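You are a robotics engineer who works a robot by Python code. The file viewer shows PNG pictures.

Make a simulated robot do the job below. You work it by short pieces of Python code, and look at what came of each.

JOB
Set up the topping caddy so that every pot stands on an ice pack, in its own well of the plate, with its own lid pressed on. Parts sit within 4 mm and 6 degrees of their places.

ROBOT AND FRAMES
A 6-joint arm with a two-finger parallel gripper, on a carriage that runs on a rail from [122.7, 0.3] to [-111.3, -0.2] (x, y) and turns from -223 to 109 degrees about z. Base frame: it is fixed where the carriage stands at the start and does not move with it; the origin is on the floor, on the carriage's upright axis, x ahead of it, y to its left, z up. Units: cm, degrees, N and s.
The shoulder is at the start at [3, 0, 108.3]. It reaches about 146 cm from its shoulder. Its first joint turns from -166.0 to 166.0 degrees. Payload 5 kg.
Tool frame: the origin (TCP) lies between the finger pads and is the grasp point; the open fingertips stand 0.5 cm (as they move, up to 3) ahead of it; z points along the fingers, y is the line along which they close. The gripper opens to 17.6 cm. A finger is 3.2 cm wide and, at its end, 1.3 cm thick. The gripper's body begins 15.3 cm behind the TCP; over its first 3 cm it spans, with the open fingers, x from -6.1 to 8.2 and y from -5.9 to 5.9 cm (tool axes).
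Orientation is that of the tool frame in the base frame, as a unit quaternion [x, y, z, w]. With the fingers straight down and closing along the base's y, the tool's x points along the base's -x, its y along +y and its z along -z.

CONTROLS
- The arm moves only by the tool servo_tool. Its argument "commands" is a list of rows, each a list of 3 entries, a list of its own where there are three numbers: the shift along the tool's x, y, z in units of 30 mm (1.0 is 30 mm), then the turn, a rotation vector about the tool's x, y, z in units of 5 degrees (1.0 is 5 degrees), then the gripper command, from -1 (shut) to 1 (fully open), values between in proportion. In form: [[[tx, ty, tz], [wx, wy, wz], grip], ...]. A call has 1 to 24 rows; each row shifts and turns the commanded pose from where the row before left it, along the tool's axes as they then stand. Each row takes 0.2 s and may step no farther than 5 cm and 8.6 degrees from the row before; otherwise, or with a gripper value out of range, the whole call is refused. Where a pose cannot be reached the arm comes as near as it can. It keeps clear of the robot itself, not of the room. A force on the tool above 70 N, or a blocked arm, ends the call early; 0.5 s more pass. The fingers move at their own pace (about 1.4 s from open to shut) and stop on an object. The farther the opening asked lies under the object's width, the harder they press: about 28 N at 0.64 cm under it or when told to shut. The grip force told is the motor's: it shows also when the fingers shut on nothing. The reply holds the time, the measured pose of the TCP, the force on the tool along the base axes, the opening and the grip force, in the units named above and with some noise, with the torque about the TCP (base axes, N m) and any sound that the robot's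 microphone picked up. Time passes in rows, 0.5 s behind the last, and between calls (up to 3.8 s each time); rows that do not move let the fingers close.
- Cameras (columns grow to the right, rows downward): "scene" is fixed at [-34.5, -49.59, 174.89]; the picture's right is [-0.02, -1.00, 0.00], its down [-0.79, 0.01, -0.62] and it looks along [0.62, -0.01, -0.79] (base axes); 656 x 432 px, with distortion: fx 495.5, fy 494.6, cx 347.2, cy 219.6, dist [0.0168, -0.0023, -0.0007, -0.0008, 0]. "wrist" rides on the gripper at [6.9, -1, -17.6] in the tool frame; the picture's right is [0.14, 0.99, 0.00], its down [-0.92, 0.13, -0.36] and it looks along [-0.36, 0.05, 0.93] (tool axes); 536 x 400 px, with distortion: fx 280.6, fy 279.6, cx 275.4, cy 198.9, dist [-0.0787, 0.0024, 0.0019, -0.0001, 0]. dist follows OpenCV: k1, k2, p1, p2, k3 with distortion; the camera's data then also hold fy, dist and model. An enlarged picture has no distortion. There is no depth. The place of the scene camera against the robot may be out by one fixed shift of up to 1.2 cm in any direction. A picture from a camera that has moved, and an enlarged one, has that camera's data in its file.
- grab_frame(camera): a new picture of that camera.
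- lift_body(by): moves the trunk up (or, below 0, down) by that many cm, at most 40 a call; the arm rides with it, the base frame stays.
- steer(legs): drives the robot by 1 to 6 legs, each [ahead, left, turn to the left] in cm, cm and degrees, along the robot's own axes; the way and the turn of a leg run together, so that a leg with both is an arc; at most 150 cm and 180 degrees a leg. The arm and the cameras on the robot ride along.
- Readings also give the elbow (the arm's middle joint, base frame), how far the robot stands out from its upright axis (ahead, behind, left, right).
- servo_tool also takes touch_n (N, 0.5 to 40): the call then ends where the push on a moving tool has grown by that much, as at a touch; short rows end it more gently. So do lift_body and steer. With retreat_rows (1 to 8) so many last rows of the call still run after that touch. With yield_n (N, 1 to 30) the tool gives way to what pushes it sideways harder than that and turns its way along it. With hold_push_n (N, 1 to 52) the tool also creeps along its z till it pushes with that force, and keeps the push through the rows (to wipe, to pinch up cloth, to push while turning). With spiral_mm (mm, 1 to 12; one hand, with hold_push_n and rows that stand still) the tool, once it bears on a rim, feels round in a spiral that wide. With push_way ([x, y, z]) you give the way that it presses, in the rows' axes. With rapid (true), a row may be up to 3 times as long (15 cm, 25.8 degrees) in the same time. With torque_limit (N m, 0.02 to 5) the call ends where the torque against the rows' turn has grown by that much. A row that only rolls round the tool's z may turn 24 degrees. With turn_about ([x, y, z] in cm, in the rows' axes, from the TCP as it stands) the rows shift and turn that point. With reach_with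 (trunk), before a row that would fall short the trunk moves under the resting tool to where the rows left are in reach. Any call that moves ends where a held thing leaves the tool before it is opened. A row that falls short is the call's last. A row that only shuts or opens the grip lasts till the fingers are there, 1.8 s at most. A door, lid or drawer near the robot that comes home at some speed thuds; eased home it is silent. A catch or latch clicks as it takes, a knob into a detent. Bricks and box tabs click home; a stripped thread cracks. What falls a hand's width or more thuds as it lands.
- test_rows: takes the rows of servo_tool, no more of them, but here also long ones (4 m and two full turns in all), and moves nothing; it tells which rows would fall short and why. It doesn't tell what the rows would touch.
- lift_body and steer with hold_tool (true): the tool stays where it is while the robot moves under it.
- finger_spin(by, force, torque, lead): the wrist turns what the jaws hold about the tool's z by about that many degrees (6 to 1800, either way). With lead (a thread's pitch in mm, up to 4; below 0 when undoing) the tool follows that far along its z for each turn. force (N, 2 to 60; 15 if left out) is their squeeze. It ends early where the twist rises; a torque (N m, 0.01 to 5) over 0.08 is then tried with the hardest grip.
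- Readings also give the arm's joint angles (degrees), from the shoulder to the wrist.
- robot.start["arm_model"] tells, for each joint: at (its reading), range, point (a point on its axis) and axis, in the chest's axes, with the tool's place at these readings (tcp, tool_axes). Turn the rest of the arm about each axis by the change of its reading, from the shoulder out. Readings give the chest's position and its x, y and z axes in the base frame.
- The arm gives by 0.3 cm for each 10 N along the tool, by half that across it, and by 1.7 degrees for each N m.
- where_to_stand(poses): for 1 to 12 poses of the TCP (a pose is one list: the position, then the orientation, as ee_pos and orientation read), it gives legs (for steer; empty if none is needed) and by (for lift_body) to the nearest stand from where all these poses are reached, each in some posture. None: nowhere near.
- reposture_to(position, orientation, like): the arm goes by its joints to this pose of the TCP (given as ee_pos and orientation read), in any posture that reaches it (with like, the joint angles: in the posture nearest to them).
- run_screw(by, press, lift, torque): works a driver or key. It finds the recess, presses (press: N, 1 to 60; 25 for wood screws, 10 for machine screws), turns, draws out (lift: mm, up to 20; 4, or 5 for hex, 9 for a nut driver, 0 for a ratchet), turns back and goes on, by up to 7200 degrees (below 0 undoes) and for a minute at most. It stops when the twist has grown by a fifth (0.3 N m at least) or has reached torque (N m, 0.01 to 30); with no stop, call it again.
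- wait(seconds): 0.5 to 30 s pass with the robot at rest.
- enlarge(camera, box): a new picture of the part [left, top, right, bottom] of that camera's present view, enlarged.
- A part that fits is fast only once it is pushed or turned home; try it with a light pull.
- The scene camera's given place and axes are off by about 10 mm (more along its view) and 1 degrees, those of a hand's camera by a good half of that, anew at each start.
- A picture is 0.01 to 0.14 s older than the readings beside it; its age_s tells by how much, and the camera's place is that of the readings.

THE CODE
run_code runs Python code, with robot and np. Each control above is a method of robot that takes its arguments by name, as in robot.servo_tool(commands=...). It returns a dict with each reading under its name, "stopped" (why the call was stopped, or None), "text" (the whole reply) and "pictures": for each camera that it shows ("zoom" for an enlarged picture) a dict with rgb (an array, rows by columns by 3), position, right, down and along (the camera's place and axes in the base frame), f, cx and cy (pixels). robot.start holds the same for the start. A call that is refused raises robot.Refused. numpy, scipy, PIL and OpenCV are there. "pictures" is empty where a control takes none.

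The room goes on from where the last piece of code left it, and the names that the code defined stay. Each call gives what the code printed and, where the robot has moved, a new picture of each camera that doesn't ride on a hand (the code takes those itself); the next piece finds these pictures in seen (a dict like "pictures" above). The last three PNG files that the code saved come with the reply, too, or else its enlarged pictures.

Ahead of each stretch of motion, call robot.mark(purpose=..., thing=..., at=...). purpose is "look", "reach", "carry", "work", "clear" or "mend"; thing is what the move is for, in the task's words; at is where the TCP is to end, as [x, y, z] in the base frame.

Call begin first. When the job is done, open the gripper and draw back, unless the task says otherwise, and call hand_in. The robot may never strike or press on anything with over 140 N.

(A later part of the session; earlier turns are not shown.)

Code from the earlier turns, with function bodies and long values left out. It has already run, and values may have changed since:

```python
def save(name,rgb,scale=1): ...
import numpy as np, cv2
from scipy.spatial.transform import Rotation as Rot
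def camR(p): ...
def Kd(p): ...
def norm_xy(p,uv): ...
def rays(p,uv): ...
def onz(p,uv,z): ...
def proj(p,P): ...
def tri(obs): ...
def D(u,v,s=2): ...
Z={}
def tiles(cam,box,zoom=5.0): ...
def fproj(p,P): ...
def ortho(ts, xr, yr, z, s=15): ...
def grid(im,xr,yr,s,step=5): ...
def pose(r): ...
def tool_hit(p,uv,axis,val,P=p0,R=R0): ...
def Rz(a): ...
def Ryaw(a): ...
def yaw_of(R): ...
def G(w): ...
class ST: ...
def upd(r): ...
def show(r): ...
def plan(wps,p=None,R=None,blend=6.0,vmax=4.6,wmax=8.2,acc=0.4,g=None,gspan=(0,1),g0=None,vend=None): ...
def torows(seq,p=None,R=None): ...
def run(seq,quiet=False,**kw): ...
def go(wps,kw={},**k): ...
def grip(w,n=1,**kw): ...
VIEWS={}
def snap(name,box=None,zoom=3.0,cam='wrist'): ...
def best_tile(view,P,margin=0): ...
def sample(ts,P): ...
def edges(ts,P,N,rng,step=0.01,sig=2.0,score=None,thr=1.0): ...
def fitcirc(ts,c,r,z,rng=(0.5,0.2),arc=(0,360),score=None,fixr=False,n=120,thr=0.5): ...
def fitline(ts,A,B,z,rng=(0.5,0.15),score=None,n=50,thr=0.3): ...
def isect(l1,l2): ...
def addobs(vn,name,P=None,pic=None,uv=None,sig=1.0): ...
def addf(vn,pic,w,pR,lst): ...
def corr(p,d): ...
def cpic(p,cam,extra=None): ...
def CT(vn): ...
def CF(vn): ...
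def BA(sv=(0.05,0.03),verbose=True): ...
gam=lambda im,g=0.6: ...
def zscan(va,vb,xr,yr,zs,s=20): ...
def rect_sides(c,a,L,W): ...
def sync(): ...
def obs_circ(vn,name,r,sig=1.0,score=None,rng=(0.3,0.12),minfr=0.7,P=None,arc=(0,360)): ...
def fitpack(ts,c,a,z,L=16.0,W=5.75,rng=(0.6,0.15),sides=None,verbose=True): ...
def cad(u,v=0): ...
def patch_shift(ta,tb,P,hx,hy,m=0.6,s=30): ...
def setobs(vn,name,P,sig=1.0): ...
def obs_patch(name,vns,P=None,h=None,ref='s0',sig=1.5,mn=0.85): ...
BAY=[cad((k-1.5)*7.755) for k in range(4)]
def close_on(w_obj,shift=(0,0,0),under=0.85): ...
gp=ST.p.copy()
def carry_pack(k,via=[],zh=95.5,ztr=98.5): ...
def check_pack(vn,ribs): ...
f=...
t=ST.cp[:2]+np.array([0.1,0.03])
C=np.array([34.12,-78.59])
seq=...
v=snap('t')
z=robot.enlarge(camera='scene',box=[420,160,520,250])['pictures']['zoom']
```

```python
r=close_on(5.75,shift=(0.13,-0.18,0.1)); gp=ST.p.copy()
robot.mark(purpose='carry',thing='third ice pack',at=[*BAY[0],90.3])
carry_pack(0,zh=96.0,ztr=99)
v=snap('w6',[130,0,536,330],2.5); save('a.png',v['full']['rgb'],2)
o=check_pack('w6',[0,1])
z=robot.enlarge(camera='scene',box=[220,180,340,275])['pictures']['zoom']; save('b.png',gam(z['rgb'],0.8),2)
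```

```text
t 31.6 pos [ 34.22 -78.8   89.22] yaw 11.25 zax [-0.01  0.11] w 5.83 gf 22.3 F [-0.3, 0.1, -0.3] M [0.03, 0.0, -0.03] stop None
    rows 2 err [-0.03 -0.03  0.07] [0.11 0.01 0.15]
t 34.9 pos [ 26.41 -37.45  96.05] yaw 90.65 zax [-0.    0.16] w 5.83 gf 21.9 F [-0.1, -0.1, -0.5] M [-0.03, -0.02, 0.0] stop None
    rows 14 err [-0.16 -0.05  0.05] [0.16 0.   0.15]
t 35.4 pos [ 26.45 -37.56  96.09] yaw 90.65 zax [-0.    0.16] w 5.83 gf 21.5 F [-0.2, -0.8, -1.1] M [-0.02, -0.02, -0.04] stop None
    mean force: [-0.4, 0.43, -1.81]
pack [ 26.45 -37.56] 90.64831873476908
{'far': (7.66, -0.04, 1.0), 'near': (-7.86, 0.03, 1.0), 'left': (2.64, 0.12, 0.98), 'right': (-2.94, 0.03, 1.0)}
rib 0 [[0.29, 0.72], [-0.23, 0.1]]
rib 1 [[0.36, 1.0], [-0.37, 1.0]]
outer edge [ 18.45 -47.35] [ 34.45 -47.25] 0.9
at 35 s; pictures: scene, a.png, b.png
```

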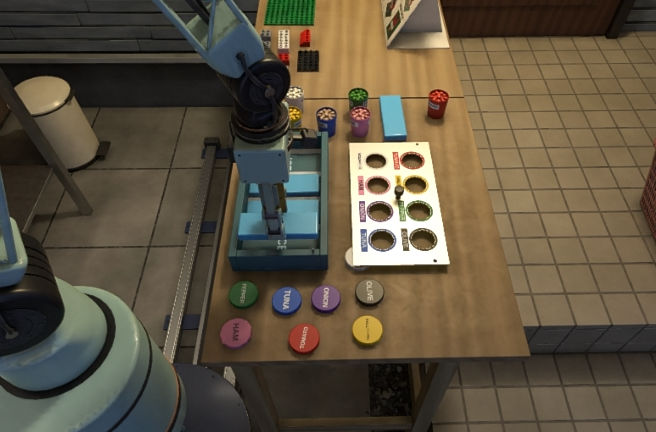

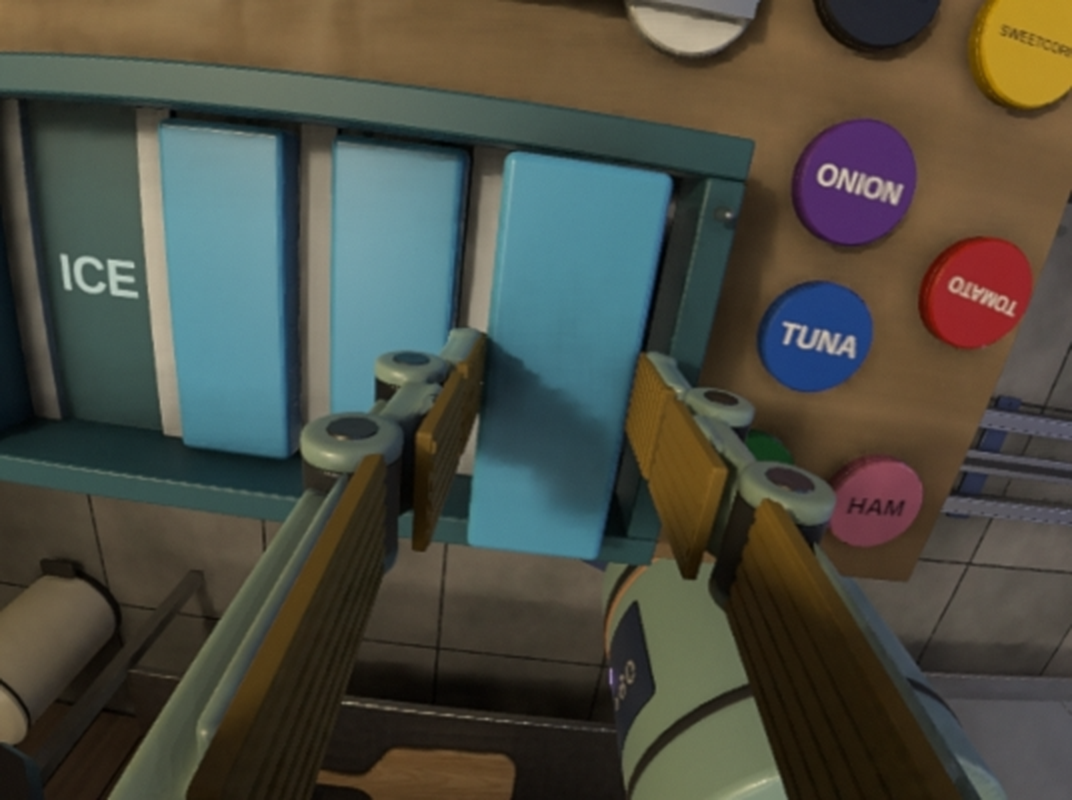

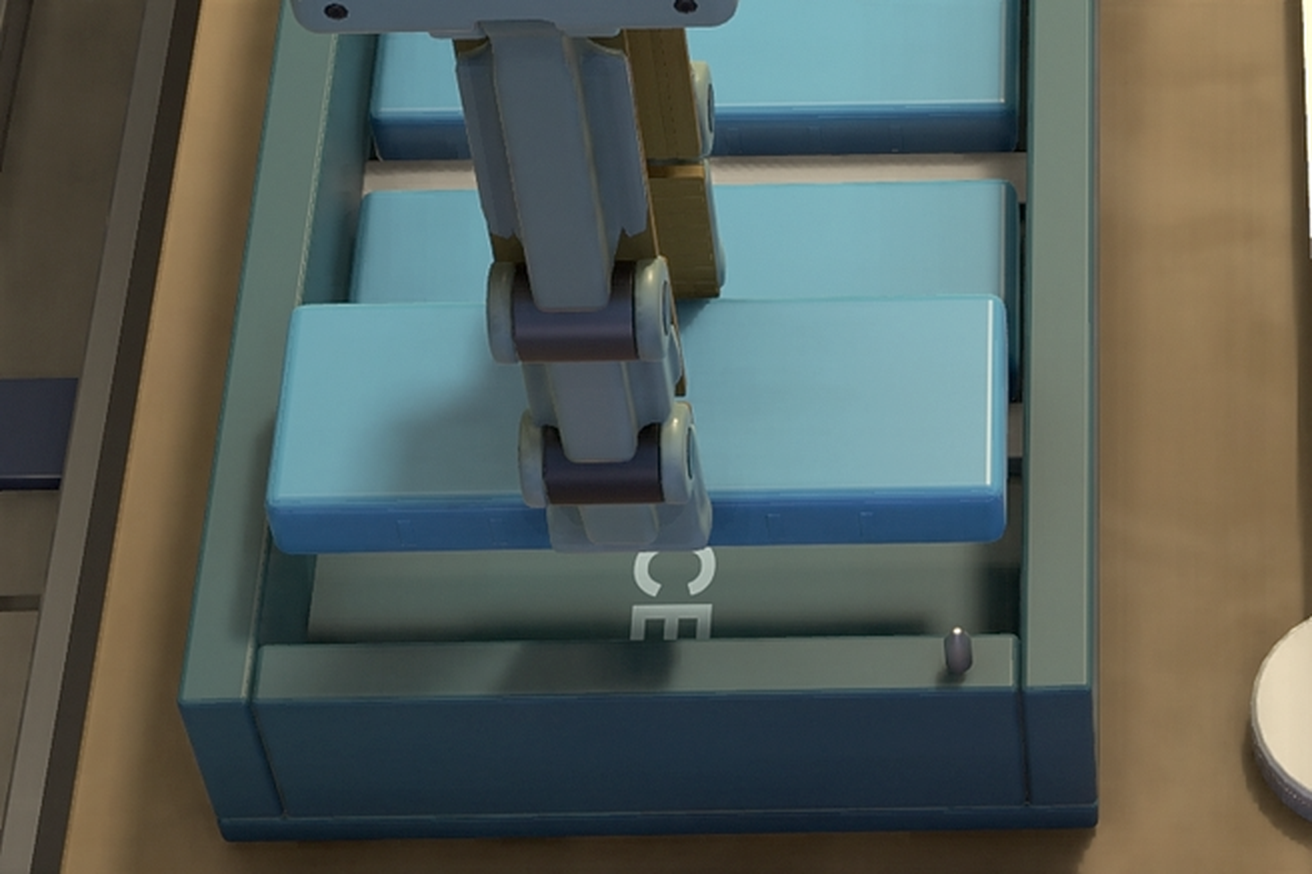

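```python
HE_T=np.array([6.93,-1.01,-17.6]); HE_R=camR({'right':np.array([0.1375,0.9905,-0.0005]),'along':np.array([-0.3589,0.0500,0.9320]),'down':np.cross([-0.3589,0.0500,0.9320],[0.1375,0.9905,-0.0005])})
def toolpose(vn):
    f=VIEWS[vn]['full']; R=camR(f)@HE_R.T; return f['position']-R@HE_T,R
for vn in('w3','w5','w6'):
    p,R=toolpose(vn); print(vn,p,VIEWS[vn]['p'],yaw_of(R),np.degrees(R[:2,2]))
    for dz in(1.8,2.1,2.4,2.7,3.0):
        o=fitpack(CT(vn),p[:2],yaw_of(R),p[2]-dz,verbose=False); print('  ',dz,round(o['far'][0]-o['near'][0],2),round(o['left'][0]-o['right'][0],2),o)
obs_patch('lid_ttuna',['w6']);obs_patch('lid_tonion',['w6']);obs_patch('lid_tham',['w6']);obs_patch('lid_ttomato',['w6'])
for c,h in(((21.1,-45),(0.9,2.2)),): print(patch_shift(CT('w3'),CT('w6'),np.r_[c,90.67],*h))
z=robot.enlarge(camera='wrist',box=[300,160,380,240])['pictures']['zoom']; save('a.png',gam(z['rgb'],0.8),2)
```

```text
w3 [ 34.3  -37.25  95.51] [ 34.31 -37.23  95.46] 90.34199510908098 [-0.01  0.1 ]
   1.8 15.86 5.69 {'far': (7.85, -0.21, 1.0), 'near': (-8.01, -0.17, 1.0), 'left': (2.82, -0.22, 1.0), 'right': (-2.87, -0.31, 0.86)}
   2.1 16.11 5.79 {'far': (8.09, -0.22, 1.0), 'near': (-8.02, -0.18, 1.0), 'left': (2.89, -0.21, 0.98), 'right': (-2.9, -0.3, 0.92)}
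   2.4 16.36 5.88 {'far': (8.32, -0.19, 1.0), 'near': (-8.04, -0.17, 1.0), 'left': (2.96, -0.23, 1.0), 'right': (-2.92, -0.3, 0.84)}
   2.7 16.61 5.96 {'far': (8.56, -0.21, 1.0), 'near': (-8.05, -0.16, 1.0), 'left': (3.02, -0.23, 0.98), 'right': (-2.94, -0.3, 0.88)}
   3.0 16.07 6.06 {'far': (8.0, 0.0, 0), 'near': (-8.07, -0.17, 1.0), 'left': (3.09, -0.23, 1.0), 'right': (-2.97, -0.31, 0.92)}
w5 [ 41.95 -37.34  95.6 ] [ 41.95 -37.28  95.59] 90.57607716793407 [ 0.01 -0.06]
   1.8 15.52 5.59 {'far': (7.56, -0.05, 1.0), 'near': (-7.96, 0.11, 1.0), 'left': (2.75, -0.09, 0.98), 'right': (-2.84, -0.1, 0.94)}
   2.1 15.77 5.68 {'far': (7.79, -0.09, 1.0), 'near': (-7.98, 0.11, 1.0), 'left': (2.82, -0.08, 0.98), 'right': (-2.86, -0.08, 0.96)}
   2.4 16.01 5.76 {'far': (8.02, -0.04, 1.0), 'near': (-7.99, 0.11, 1.0), 'left': (2.88, -0.09, 1.0), 'right': (-2.88, -0.09, 0.98)}
   2.7 16.25 5.86 {'far': (8.25, -0.06, 1.0), 'near': (-8.0, 0.12, 1.0), 'left': (2.95, -0.09, 0.98), 'right': (-2.91, -0.09, 0.94)}
   3.0 16.5 5.94 {'far': (8.48, -0.06, 1.0), 'near': (-8.02, 0.1, 1.0), 'left': (3.01, -0.08, 1.0), 'right': (-2.93, -0.08, 0.96)}
w6 [ 26.55 -37.47  95.94] [ 26.45 -37.56  96.09] 90.6271140850034 [0.07 0.13]
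   1.8 15.93 5.43 {'far': (8.0, -0.0, 0), 'near': (-7.93, 0.06, 1.0), 'left': (2.63, 0.13, 0.98), 'right': (-2.8, 0.06, 1.0)}
   2.1 15.32 5.51 {'far': (7.38, 0.01, 1.0), 'near': (-7.94, 0.06, 1.0), 'left': (2.69, 0.14, 1.0), 'right': (-2.82, 0.05, 1.0)}
   2.4 15.56 5.6 {'far': (7.61, -0.01, 1.0), 'near': (-7.95, 0.07, 1.0), 'left': (2.75, 0.14, 0.98), 'right': (-2.85, 0.05, 0.98)}
   2.7 15.8 5.68 {'far': (7.83, 0.01, 1.0), 'near': (-7.97, 0.06, 1.0), 'left': (2.81, 0.13, 0.98), 'right': (-2.87, 0.05, 1.0)}
   3.0 16.04 5.77 {'far': (8.06, 0.0, 1.0), 'near': (-7.98, 0.08, 1.0), 'left': (2.88, 0.14, 0.98), 'right': (-2.89, 0.05, 0.98)}
lid_ttuna w6 [ 0.23 -0.06] 0.99
lid_tonion w6 [ 0.24 -0.04] 0.98
lid_tham w6 [ 0.23 -0.08] 0.99
lid_ttomato w6 [ 0.27 -0.06] 0.99
(array([ 0.15, -0.05]), 0.5976223945617676)
at 35 s; pictures: a.png
```

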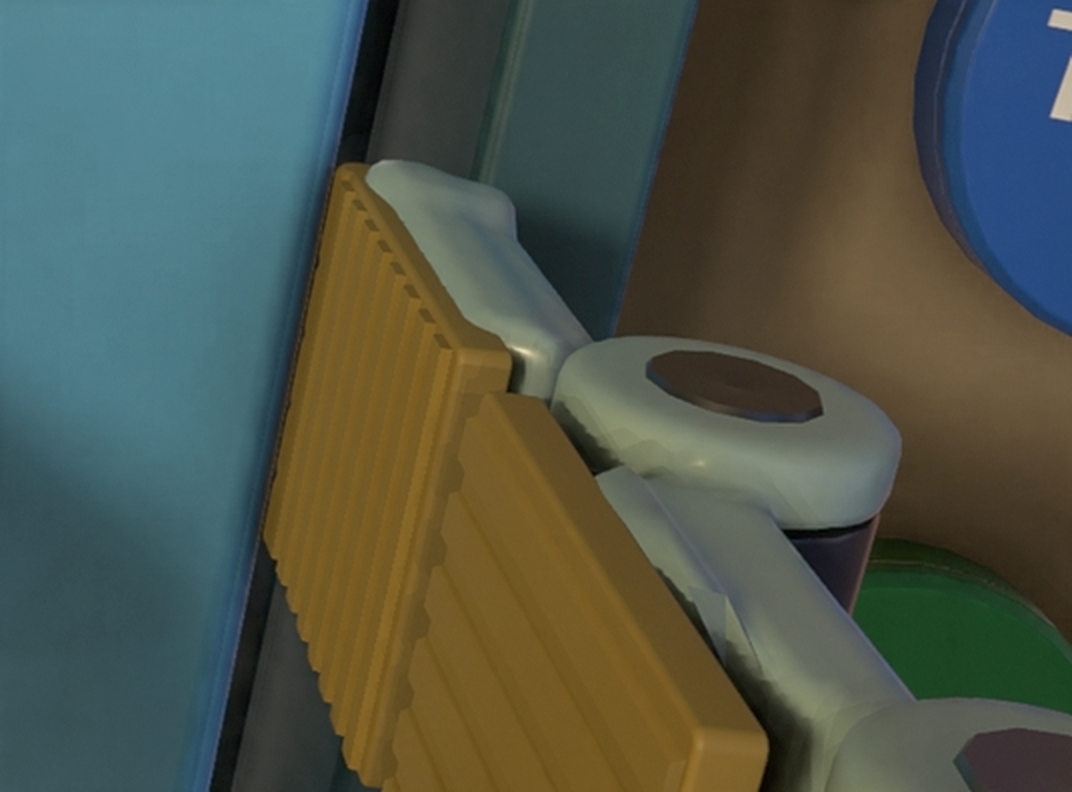

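```python
t=ST.cp[:2]+np.array([0.17,0.02])
r=go([((*t,95),90.25),((*t,90.2),90.25)],kw=dict(touch_n=4),vmax=1.5,vend=0.2,blend=0.5)
print(ST.p[2]-gp[2])
v=snap('t'); save('a.png',v['full']['rgb'],2)
z=robot.enlarge(camera='scene',box=[220,190,340,280])['pictures']['zoom']; save('b.png',gam(z['rgb'],0.8),2)
```

```text
t 37.8 pos [ 26.58 -37.42  92.48] yaw 90.16 zax [-0.24  0.08] w 5.83 gf 22.0 F [0.7, 0.6, -0.4] M [0.01, 0.07, -0.03] stop stopped in row 5: the force on the tool changed by as much as was asked; the commanded pose now lies on the row's line, as far along as the tool got
    rows 7 err [-0.16 -0.04  0.  ] [ 0.08  0.24 -0.09]
3.260000000000005
at 38 s; pictures: scene, a.png, b.png
```

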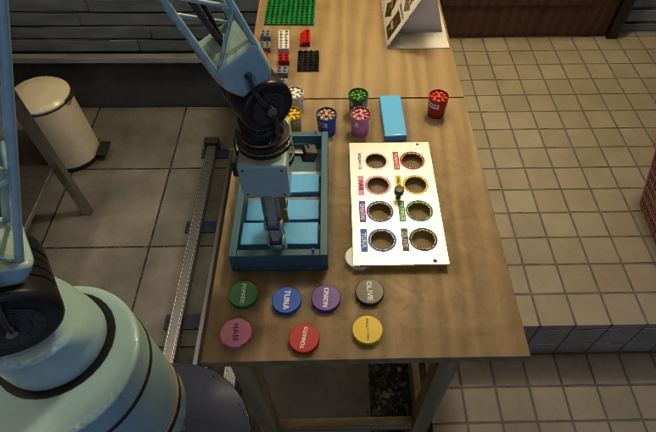

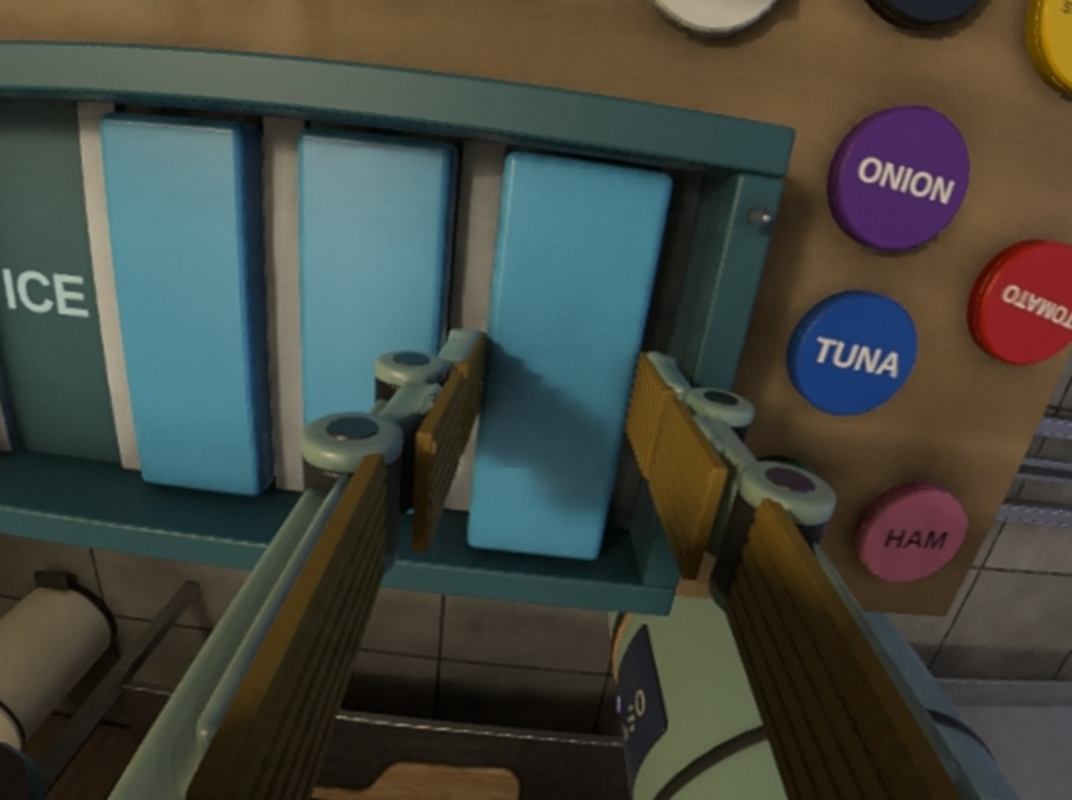

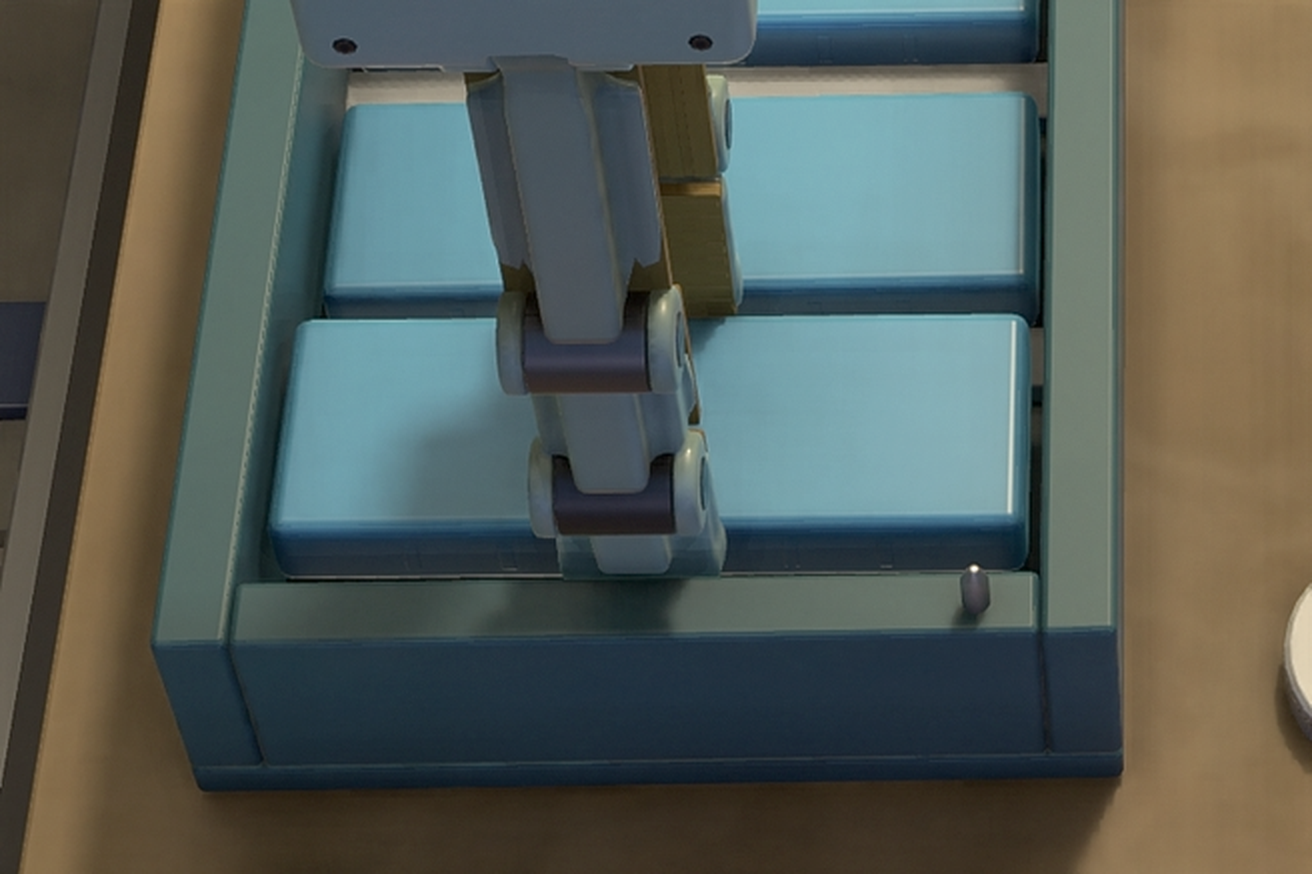

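```python
v=snap('w7',[200,40,440,300],4.0); p,R=toolpose('w7'); print(p,ST.p,yaw_of(R))
ts=CT('w7')
o=fitpack(ts,p[:2],yaw_of(R),p[2]-2.86)
print('rim inner',fitline(ts,(21.9,-40),(21.9,-43.5),90.67,rng=(0.4,0.1)),'outer',fitline(ts,(20.4,-40),(20.4,-46),90.67,rng=(0.4,0.1)))
print('w3 rim inner',fitline(CT('w3'),(21.9,-40),(21.9,-43.5),90.67,rng=(0.4,0.1)),'outer',fitline(CT('w3'),(20.4,-40),(20.4,-46),90.67,rng=(0.4,0.1)))
print('rib1',fitline(ts,(31.27,-41),(31.27,-45),86.5,rng=(0.3,0.1)))
print('pack2',fitline(ts,(31.45,-40),(31.45,-45),87.6,rng=(0.5,0.1),score=(-1,0,1)))
Z['h1']=robot.enlarge(camera='wrist',box=[310,165,380,220])['pictures']['zoom']; save('a.png',gam(Z['h1']['rgb'],0.7),2)
Z['h2']=robot.enlarge(camera='wrist',box=[190,150,260,205])['pictures']['zoom']; save('b.png',gam(Z['h2']['rgb'],0.7),2)
xr=(18,36);yr=(-49,-33)
save('c.png',np.hstack([grid(gam(ortho(ts,xr,yr,z_,45),0.7),xr,yr,45,1) for z_ in(90.67,86.5)]))
```

```text
[ 26.53 -37.54  92.38] [ 26.58 -37.42  92.48] 90.04369017465542
{'far': (7.96, 0.06, 1.0), 'near': (-7.97, 0.08, 1.0), 'left': (2.86, 0.19, 1.0), 'right': (-2.87, 0.09, 0.96)}
rim inner (array([ 21.82, -40.  ]), array([ 21.85, -43.5 ]), 0.0010422033173322896, 1.0) outer (array([ 20.33, -40.  ]), array([ 20.37, -46.  ]), 0.0023130756800758155, 0.98)
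w3 rim inner (array([ 21.82, -40.  ]), array([ 21.84, -43.5 ]), 0.0024027308437479223, 1.0) outer (array([ 20.33, -40.  ]), array([ 20.37, -46.  ]), 0.00295873237245418, 0.92)
rib1 (array([ 31.37, -41.  ]), array([ 31.41, -45.  ]), 0.00130565475319093, 1.0)
pack2 (array([ 31.42, -40.  ]), array([ 31.48, -45.  ]), 0.00636007737341124, 1.0)
at 38 s; pictures: a.png, b.png, c.png
```

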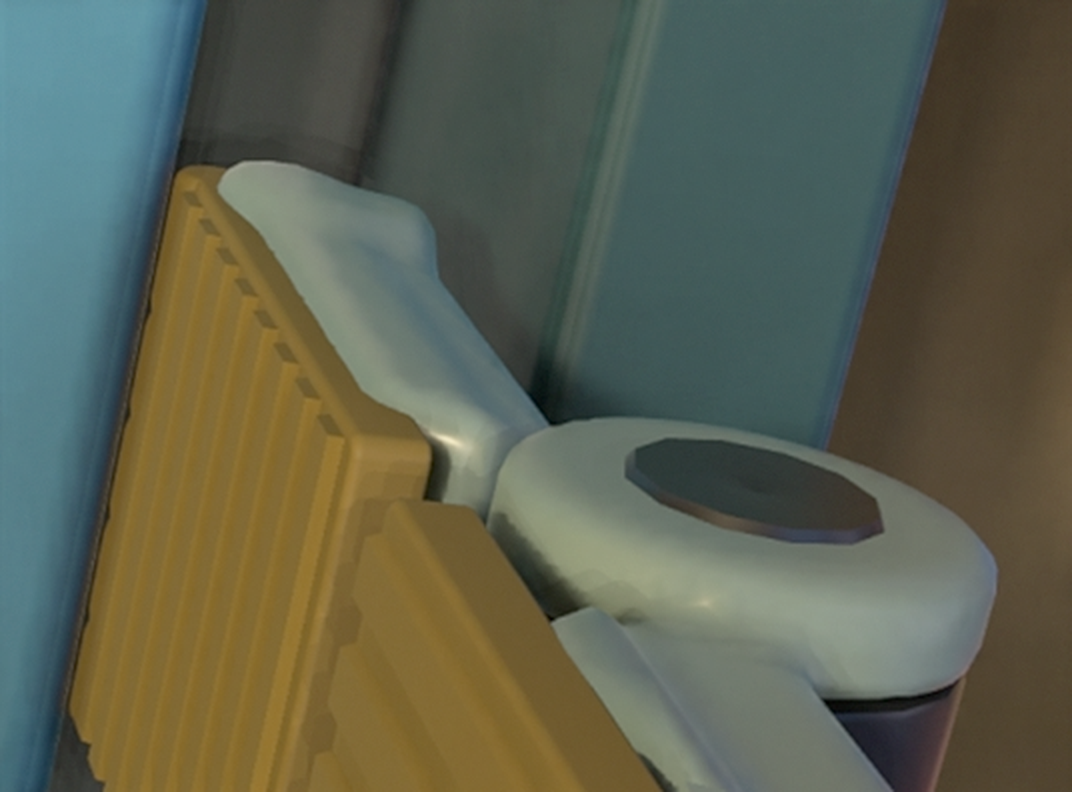

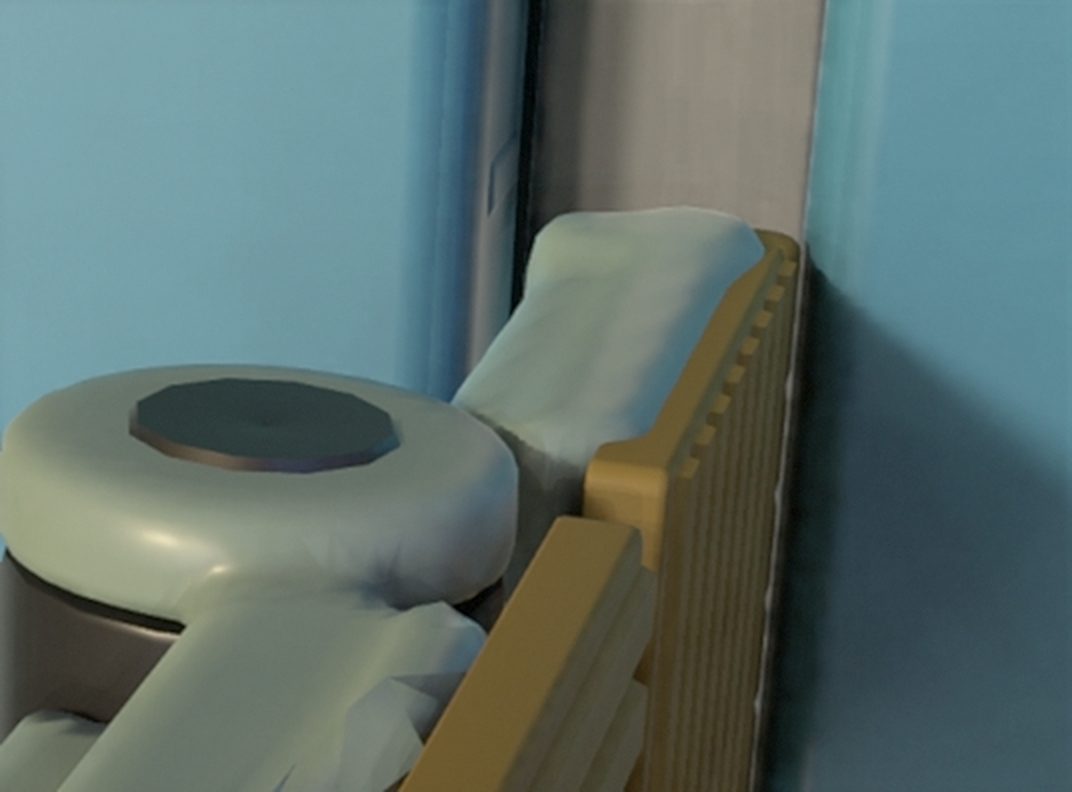

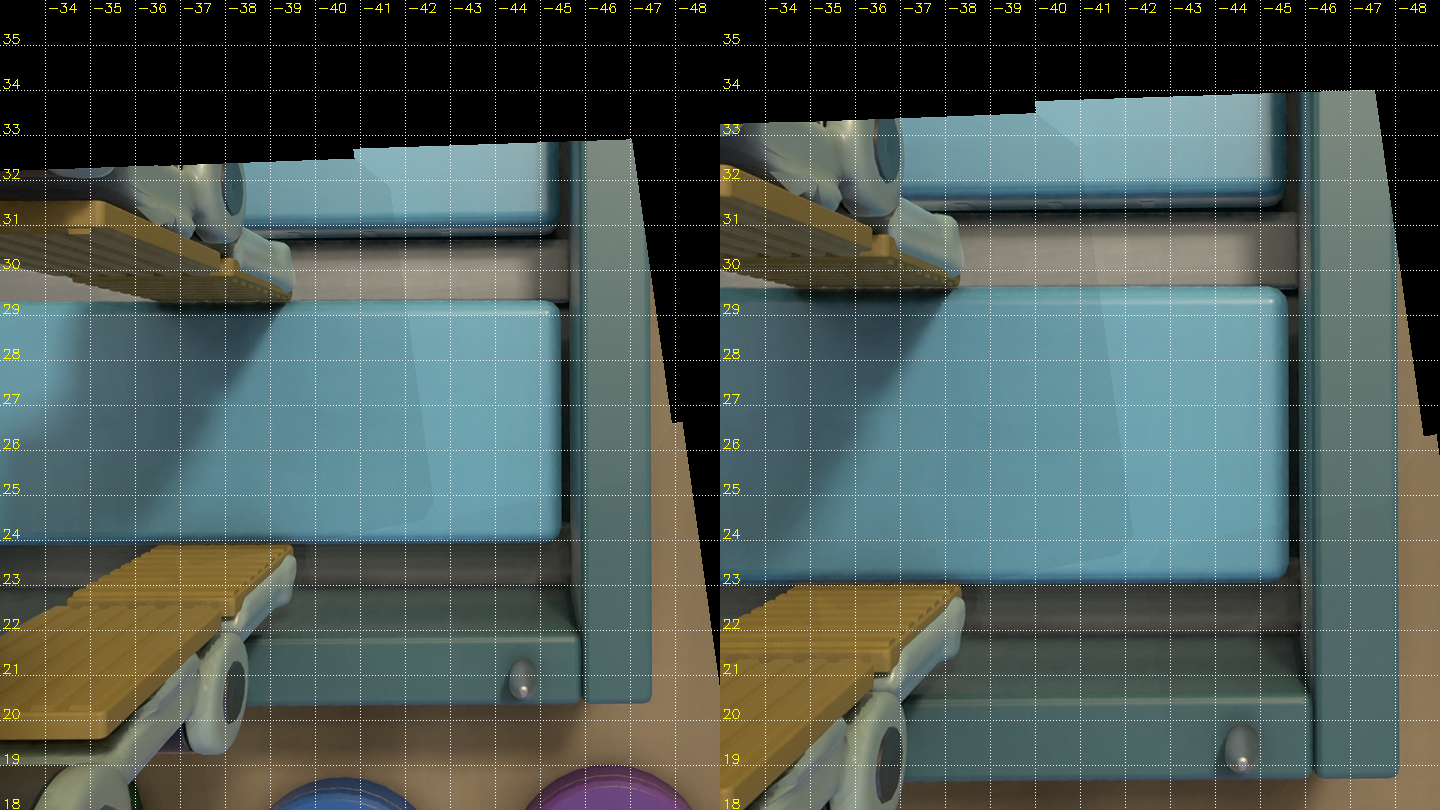

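```python
def Ry(a): return Rot.from_euler('y',a,degrees=True).as_matrix()
robot.mark(purpose='carry',thing='third ice pack',at=[27.2,-37.4,90.8])
y=ST.cp[1]
r=go([((27.33,y,92.3),Ry(7)@Ryaw(90.4))],wmax=4,vmax=1.5)
r=upd(robot.wait(seconds=0.5)); show(r)
v=snap('w8',[200,40,440,300],4.0); p,R=toolpose('w8'); print(p,ST.p,yaw_of(R),np.degrees(R[:2,2]))
ts=CT('w8')
print('rim inner',fitline(ts,(21.9,-40),(21.9,-43.5),90.67,rng=(0.4,0.1)),'outer',fitline(ts,(20.4,-40),(20.4,-46),90.67,rng=(0.4,0.1)))
print('pack2',fitline(ts,(31.45,-40),(31.45,-45),87.6,rng=(0.5,0.1),score=(-1,0,1)))
save('a.png',v['full']['rgb'],2)
```

```text
t 39.0 pos [ 27.33 -37.4   92.12] yaw 90.49 zax [-6.87 -0.27] w 5.83 gf 22.3 F [0.0, 0.9, -1.6] M [0.0, -0.02, 0.0] stop None
    rows 4 err [ 0.   -0.02 -0.18] [-0.26 -0.11  0.1 ]
t 39.5 pos [ 27.33 -37.41  92.12] yaw 90.57 zax [-6.8 -0.2] w 5.83 gf 21.9 F [0.4, -0.1, -2.0] M [0.01, -0.04, 0.05] stop None
    mean force: [0.21, 0.31, -1.91]
[ 27.28 -37.37  92.03] [ 27.33 -37.41  92.12] 90.48376854565227 [-6.71 -0.17]
rim inner (array([ 21.87, -40.  ]), array([ 21.9, -43.5]), 0.0011645340982555192, 1.0) outer (array([ 20.39, -40.  ]), array([ 20.43, -46.  ]), 0.002078853798952721, 0.96)
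pack2 (array([ 31.42, -40.  ]), array([ 31.47, -45.  ]), 0.003450766515909482, 1.0)
at 39 s; pictures: scene, a.png
```

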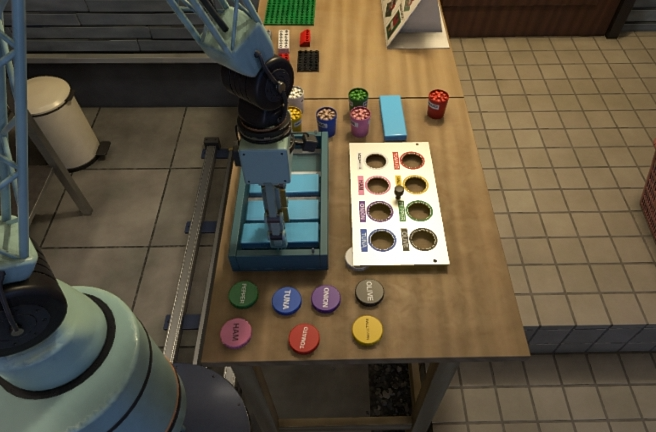

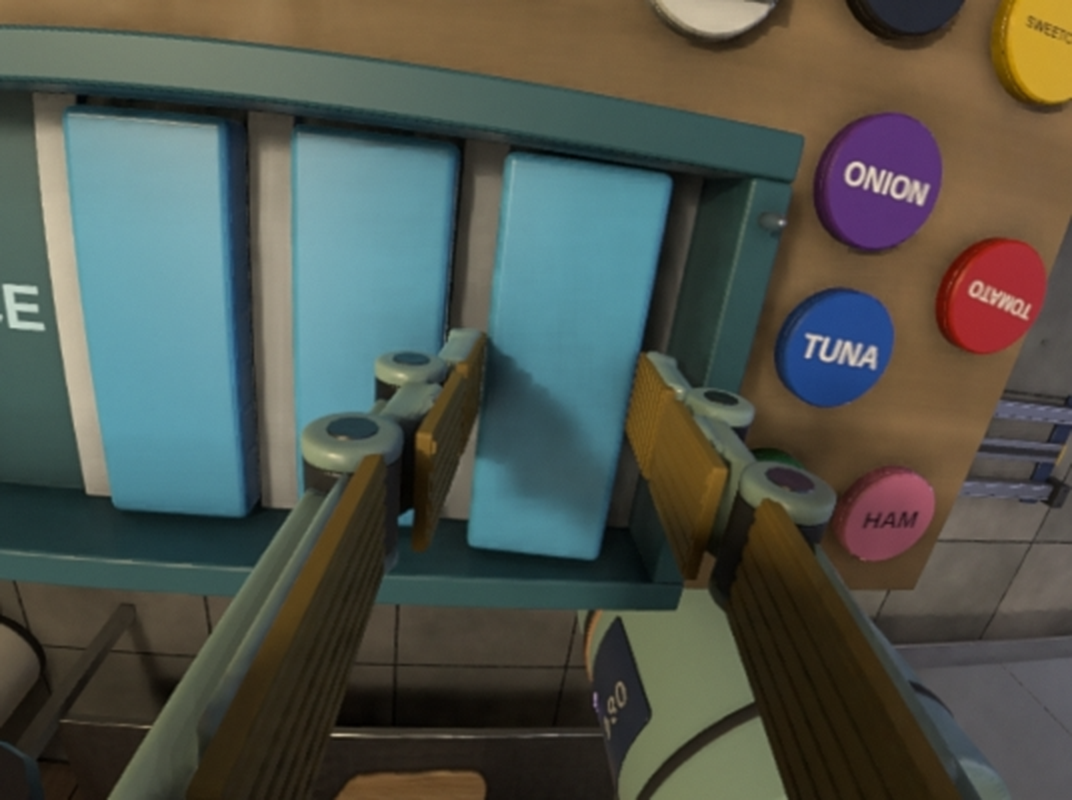

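```python
y=ST.cp[1]
r=go([((27.21,y,91.9),None),((27.21,y,90.6),None)],kw=dict(touch_n=4),vmax=0.5,vend=0.4,blend=0.2)
v=snap('t'); print(toolpose('t')[0]); save('a.png',v['full']['rgb'],2)
```

```text
t 41.2 pos [ 27.09 -37.41  90.86] yaw 90.57 zax [-6.8 -0.2] w 5.83 gf 22.2 F [0.4, 1.3, -0.9] M [0.0, 0.0, 0.02] stop stopped in row 6: the force on the tool changed by as much as was asked; the commanded pose now lies on the row's line, as far along as the tool got
    rows 6 err [-0.12 -0.03  0.  ] [-0.18 -0.19  0.18]
[ 27.16 -37.33  90.85]
at 41 s; pictures: scene, a.png
```

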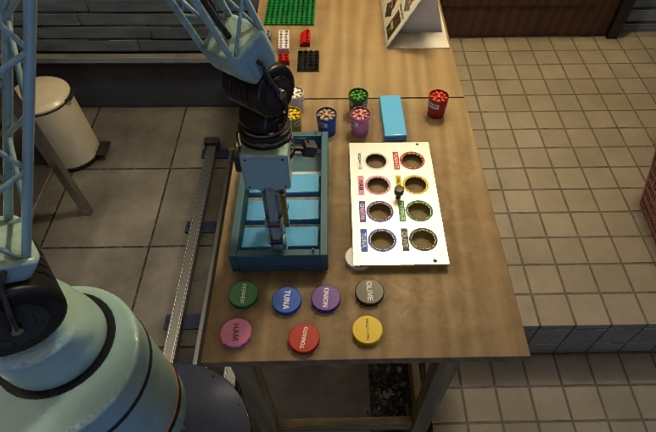

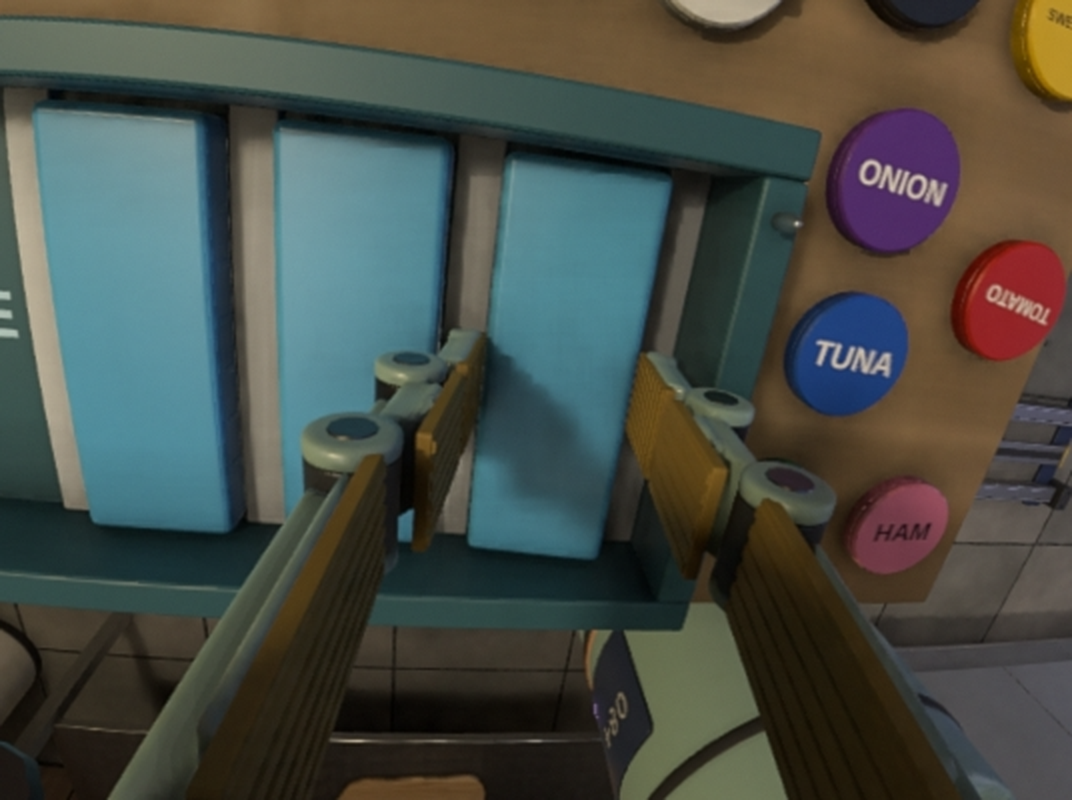

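```python
robot.mark(purpose='clear',thing='third ice pack',at=[27.3,-37.4,96.5])
r=grip(6.2)
v=snap('t'); save('a.png',v['full']['rgb'],2)
xr=(55,76);yr=(-81,-24)
ZP=91.3
save('b.png',np.vstack([grid(gam(ortho(CT(vn),xr,yr,ZP,24),0.7),xr,yr,24) for vn in('s0','w5')]))
```

```text
t 41.8 pos [ 27.14 -37.42  90.86] yaw 90.57 zax [-6.8  -0.36] w 6.1 gf 0.1 F [0.9, 0.2, -0.9] M [-0.01, -0.03, -0.05] stop None
    mean force: [0.9, 0.46, -0.89]
    rows 1 err [-0.07 -0.04  0.  ] [-0.34 -0.19  0.19]
at 42 s; pictures: scene, a.png, b.png
```

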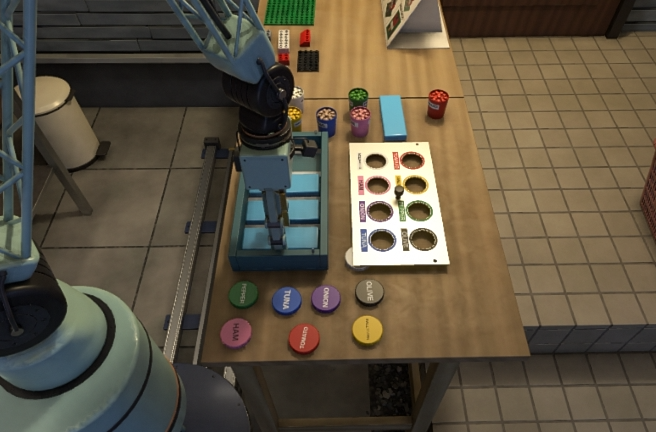

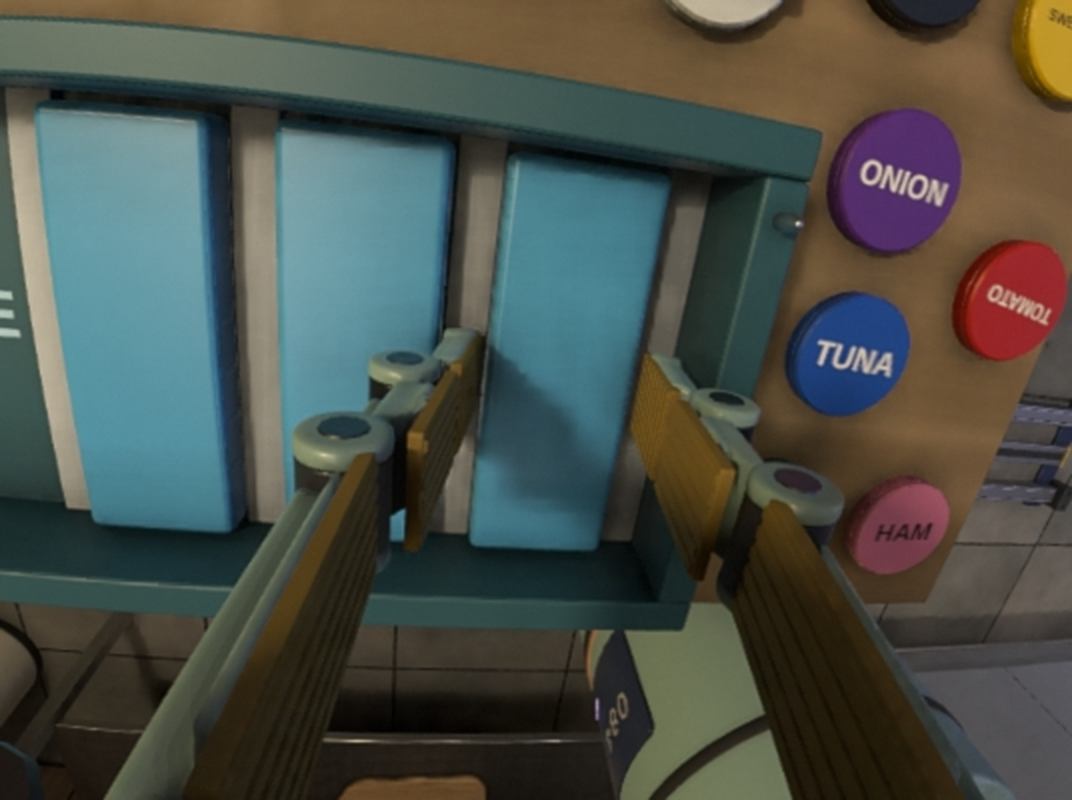

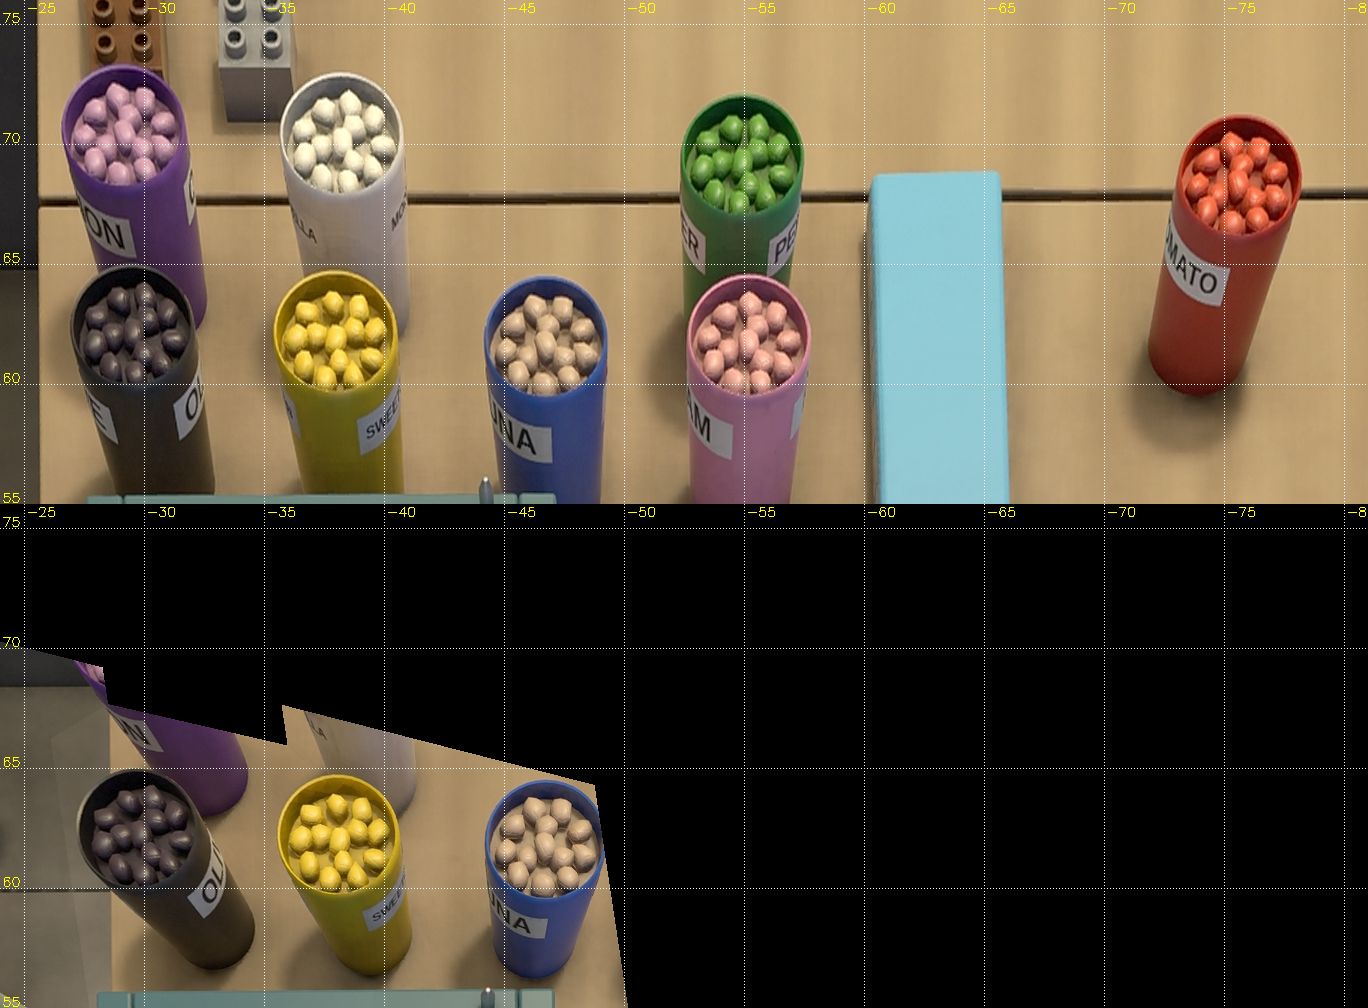

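```python
Dp=np.array([66.58,-63.9])
seq=plan([((27.3,ST.cp[1],96.5),None),((33,-41,99),82),((Dp[0]-3,Dp[1]+1.5,99),5),((*Dp,95.5),1.6)],blend=[2,4,2.5],g=G(6.9),gspan=(0.3,0.7),vend=0.3)
robot.mark(purpose='reach',thing='fourth ice pack',at=[*Dp,89.1])
r=run(seq)
r=upd(robot.wait(seconds=0.5)); show(r)
v=snap('w9',[150,40,536,330],3.0); save('a.png',v['full']['rgb'],2); p,R=toolpose('w9'); print(p,yaw_of(R))
for z_ in(86.4,86.7): fitpack(CT('w9'),p[:2],1.6,z_)
xr=(55,78);yr=(-70,-42)
save('b.png',np.hstack([grid(gam(ortho(CT(vn),xr,yr,90.9,26),0.7),xr,yr,26) for vn in('s0','w9')]))
```

```text
t 45.5 pos [ 66.48 -64.07  95.31] yaw 1.49 zax [-0.46  0.45] w 6.83 gf 0.1 F [-0.3, -1.3, -0.2] M [-0.03, 0.0, 0.0] stop None
    rows 16 err [-0.1  -0.17 -0.19] [ 0.45  0.46 -0.11]
t 46.0 pos [ 66.46 -64.07  95.35] yaw 1.60 zax [-0.12  0.11] w 6.83 gf 0.0 F [0.6, -0.5, -0.5] M [-0.01, 0.01, 0.01] stop None
    mean force: [-0.07, -0.09, 0.12]
[ 66.49 -64.05  95.37] 1.5430800777888647
{'far': (8.21, -0.03, 1.0), 'near': (-7.87, 0.05, 1.0), 'left': (2.8, -0.04, 1.0), 'right': (-2.98, -0.11, 1.0)}
{'far': (8.04, -0.06, 1.0), 'near': (-7.86, 0.04, 1.0), 'left': (2.76, -0.03, 1.0), 'right': (-2.96, -0.12, 1.0)}
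at 46 s; pictures: scene, a.png, b.png
```

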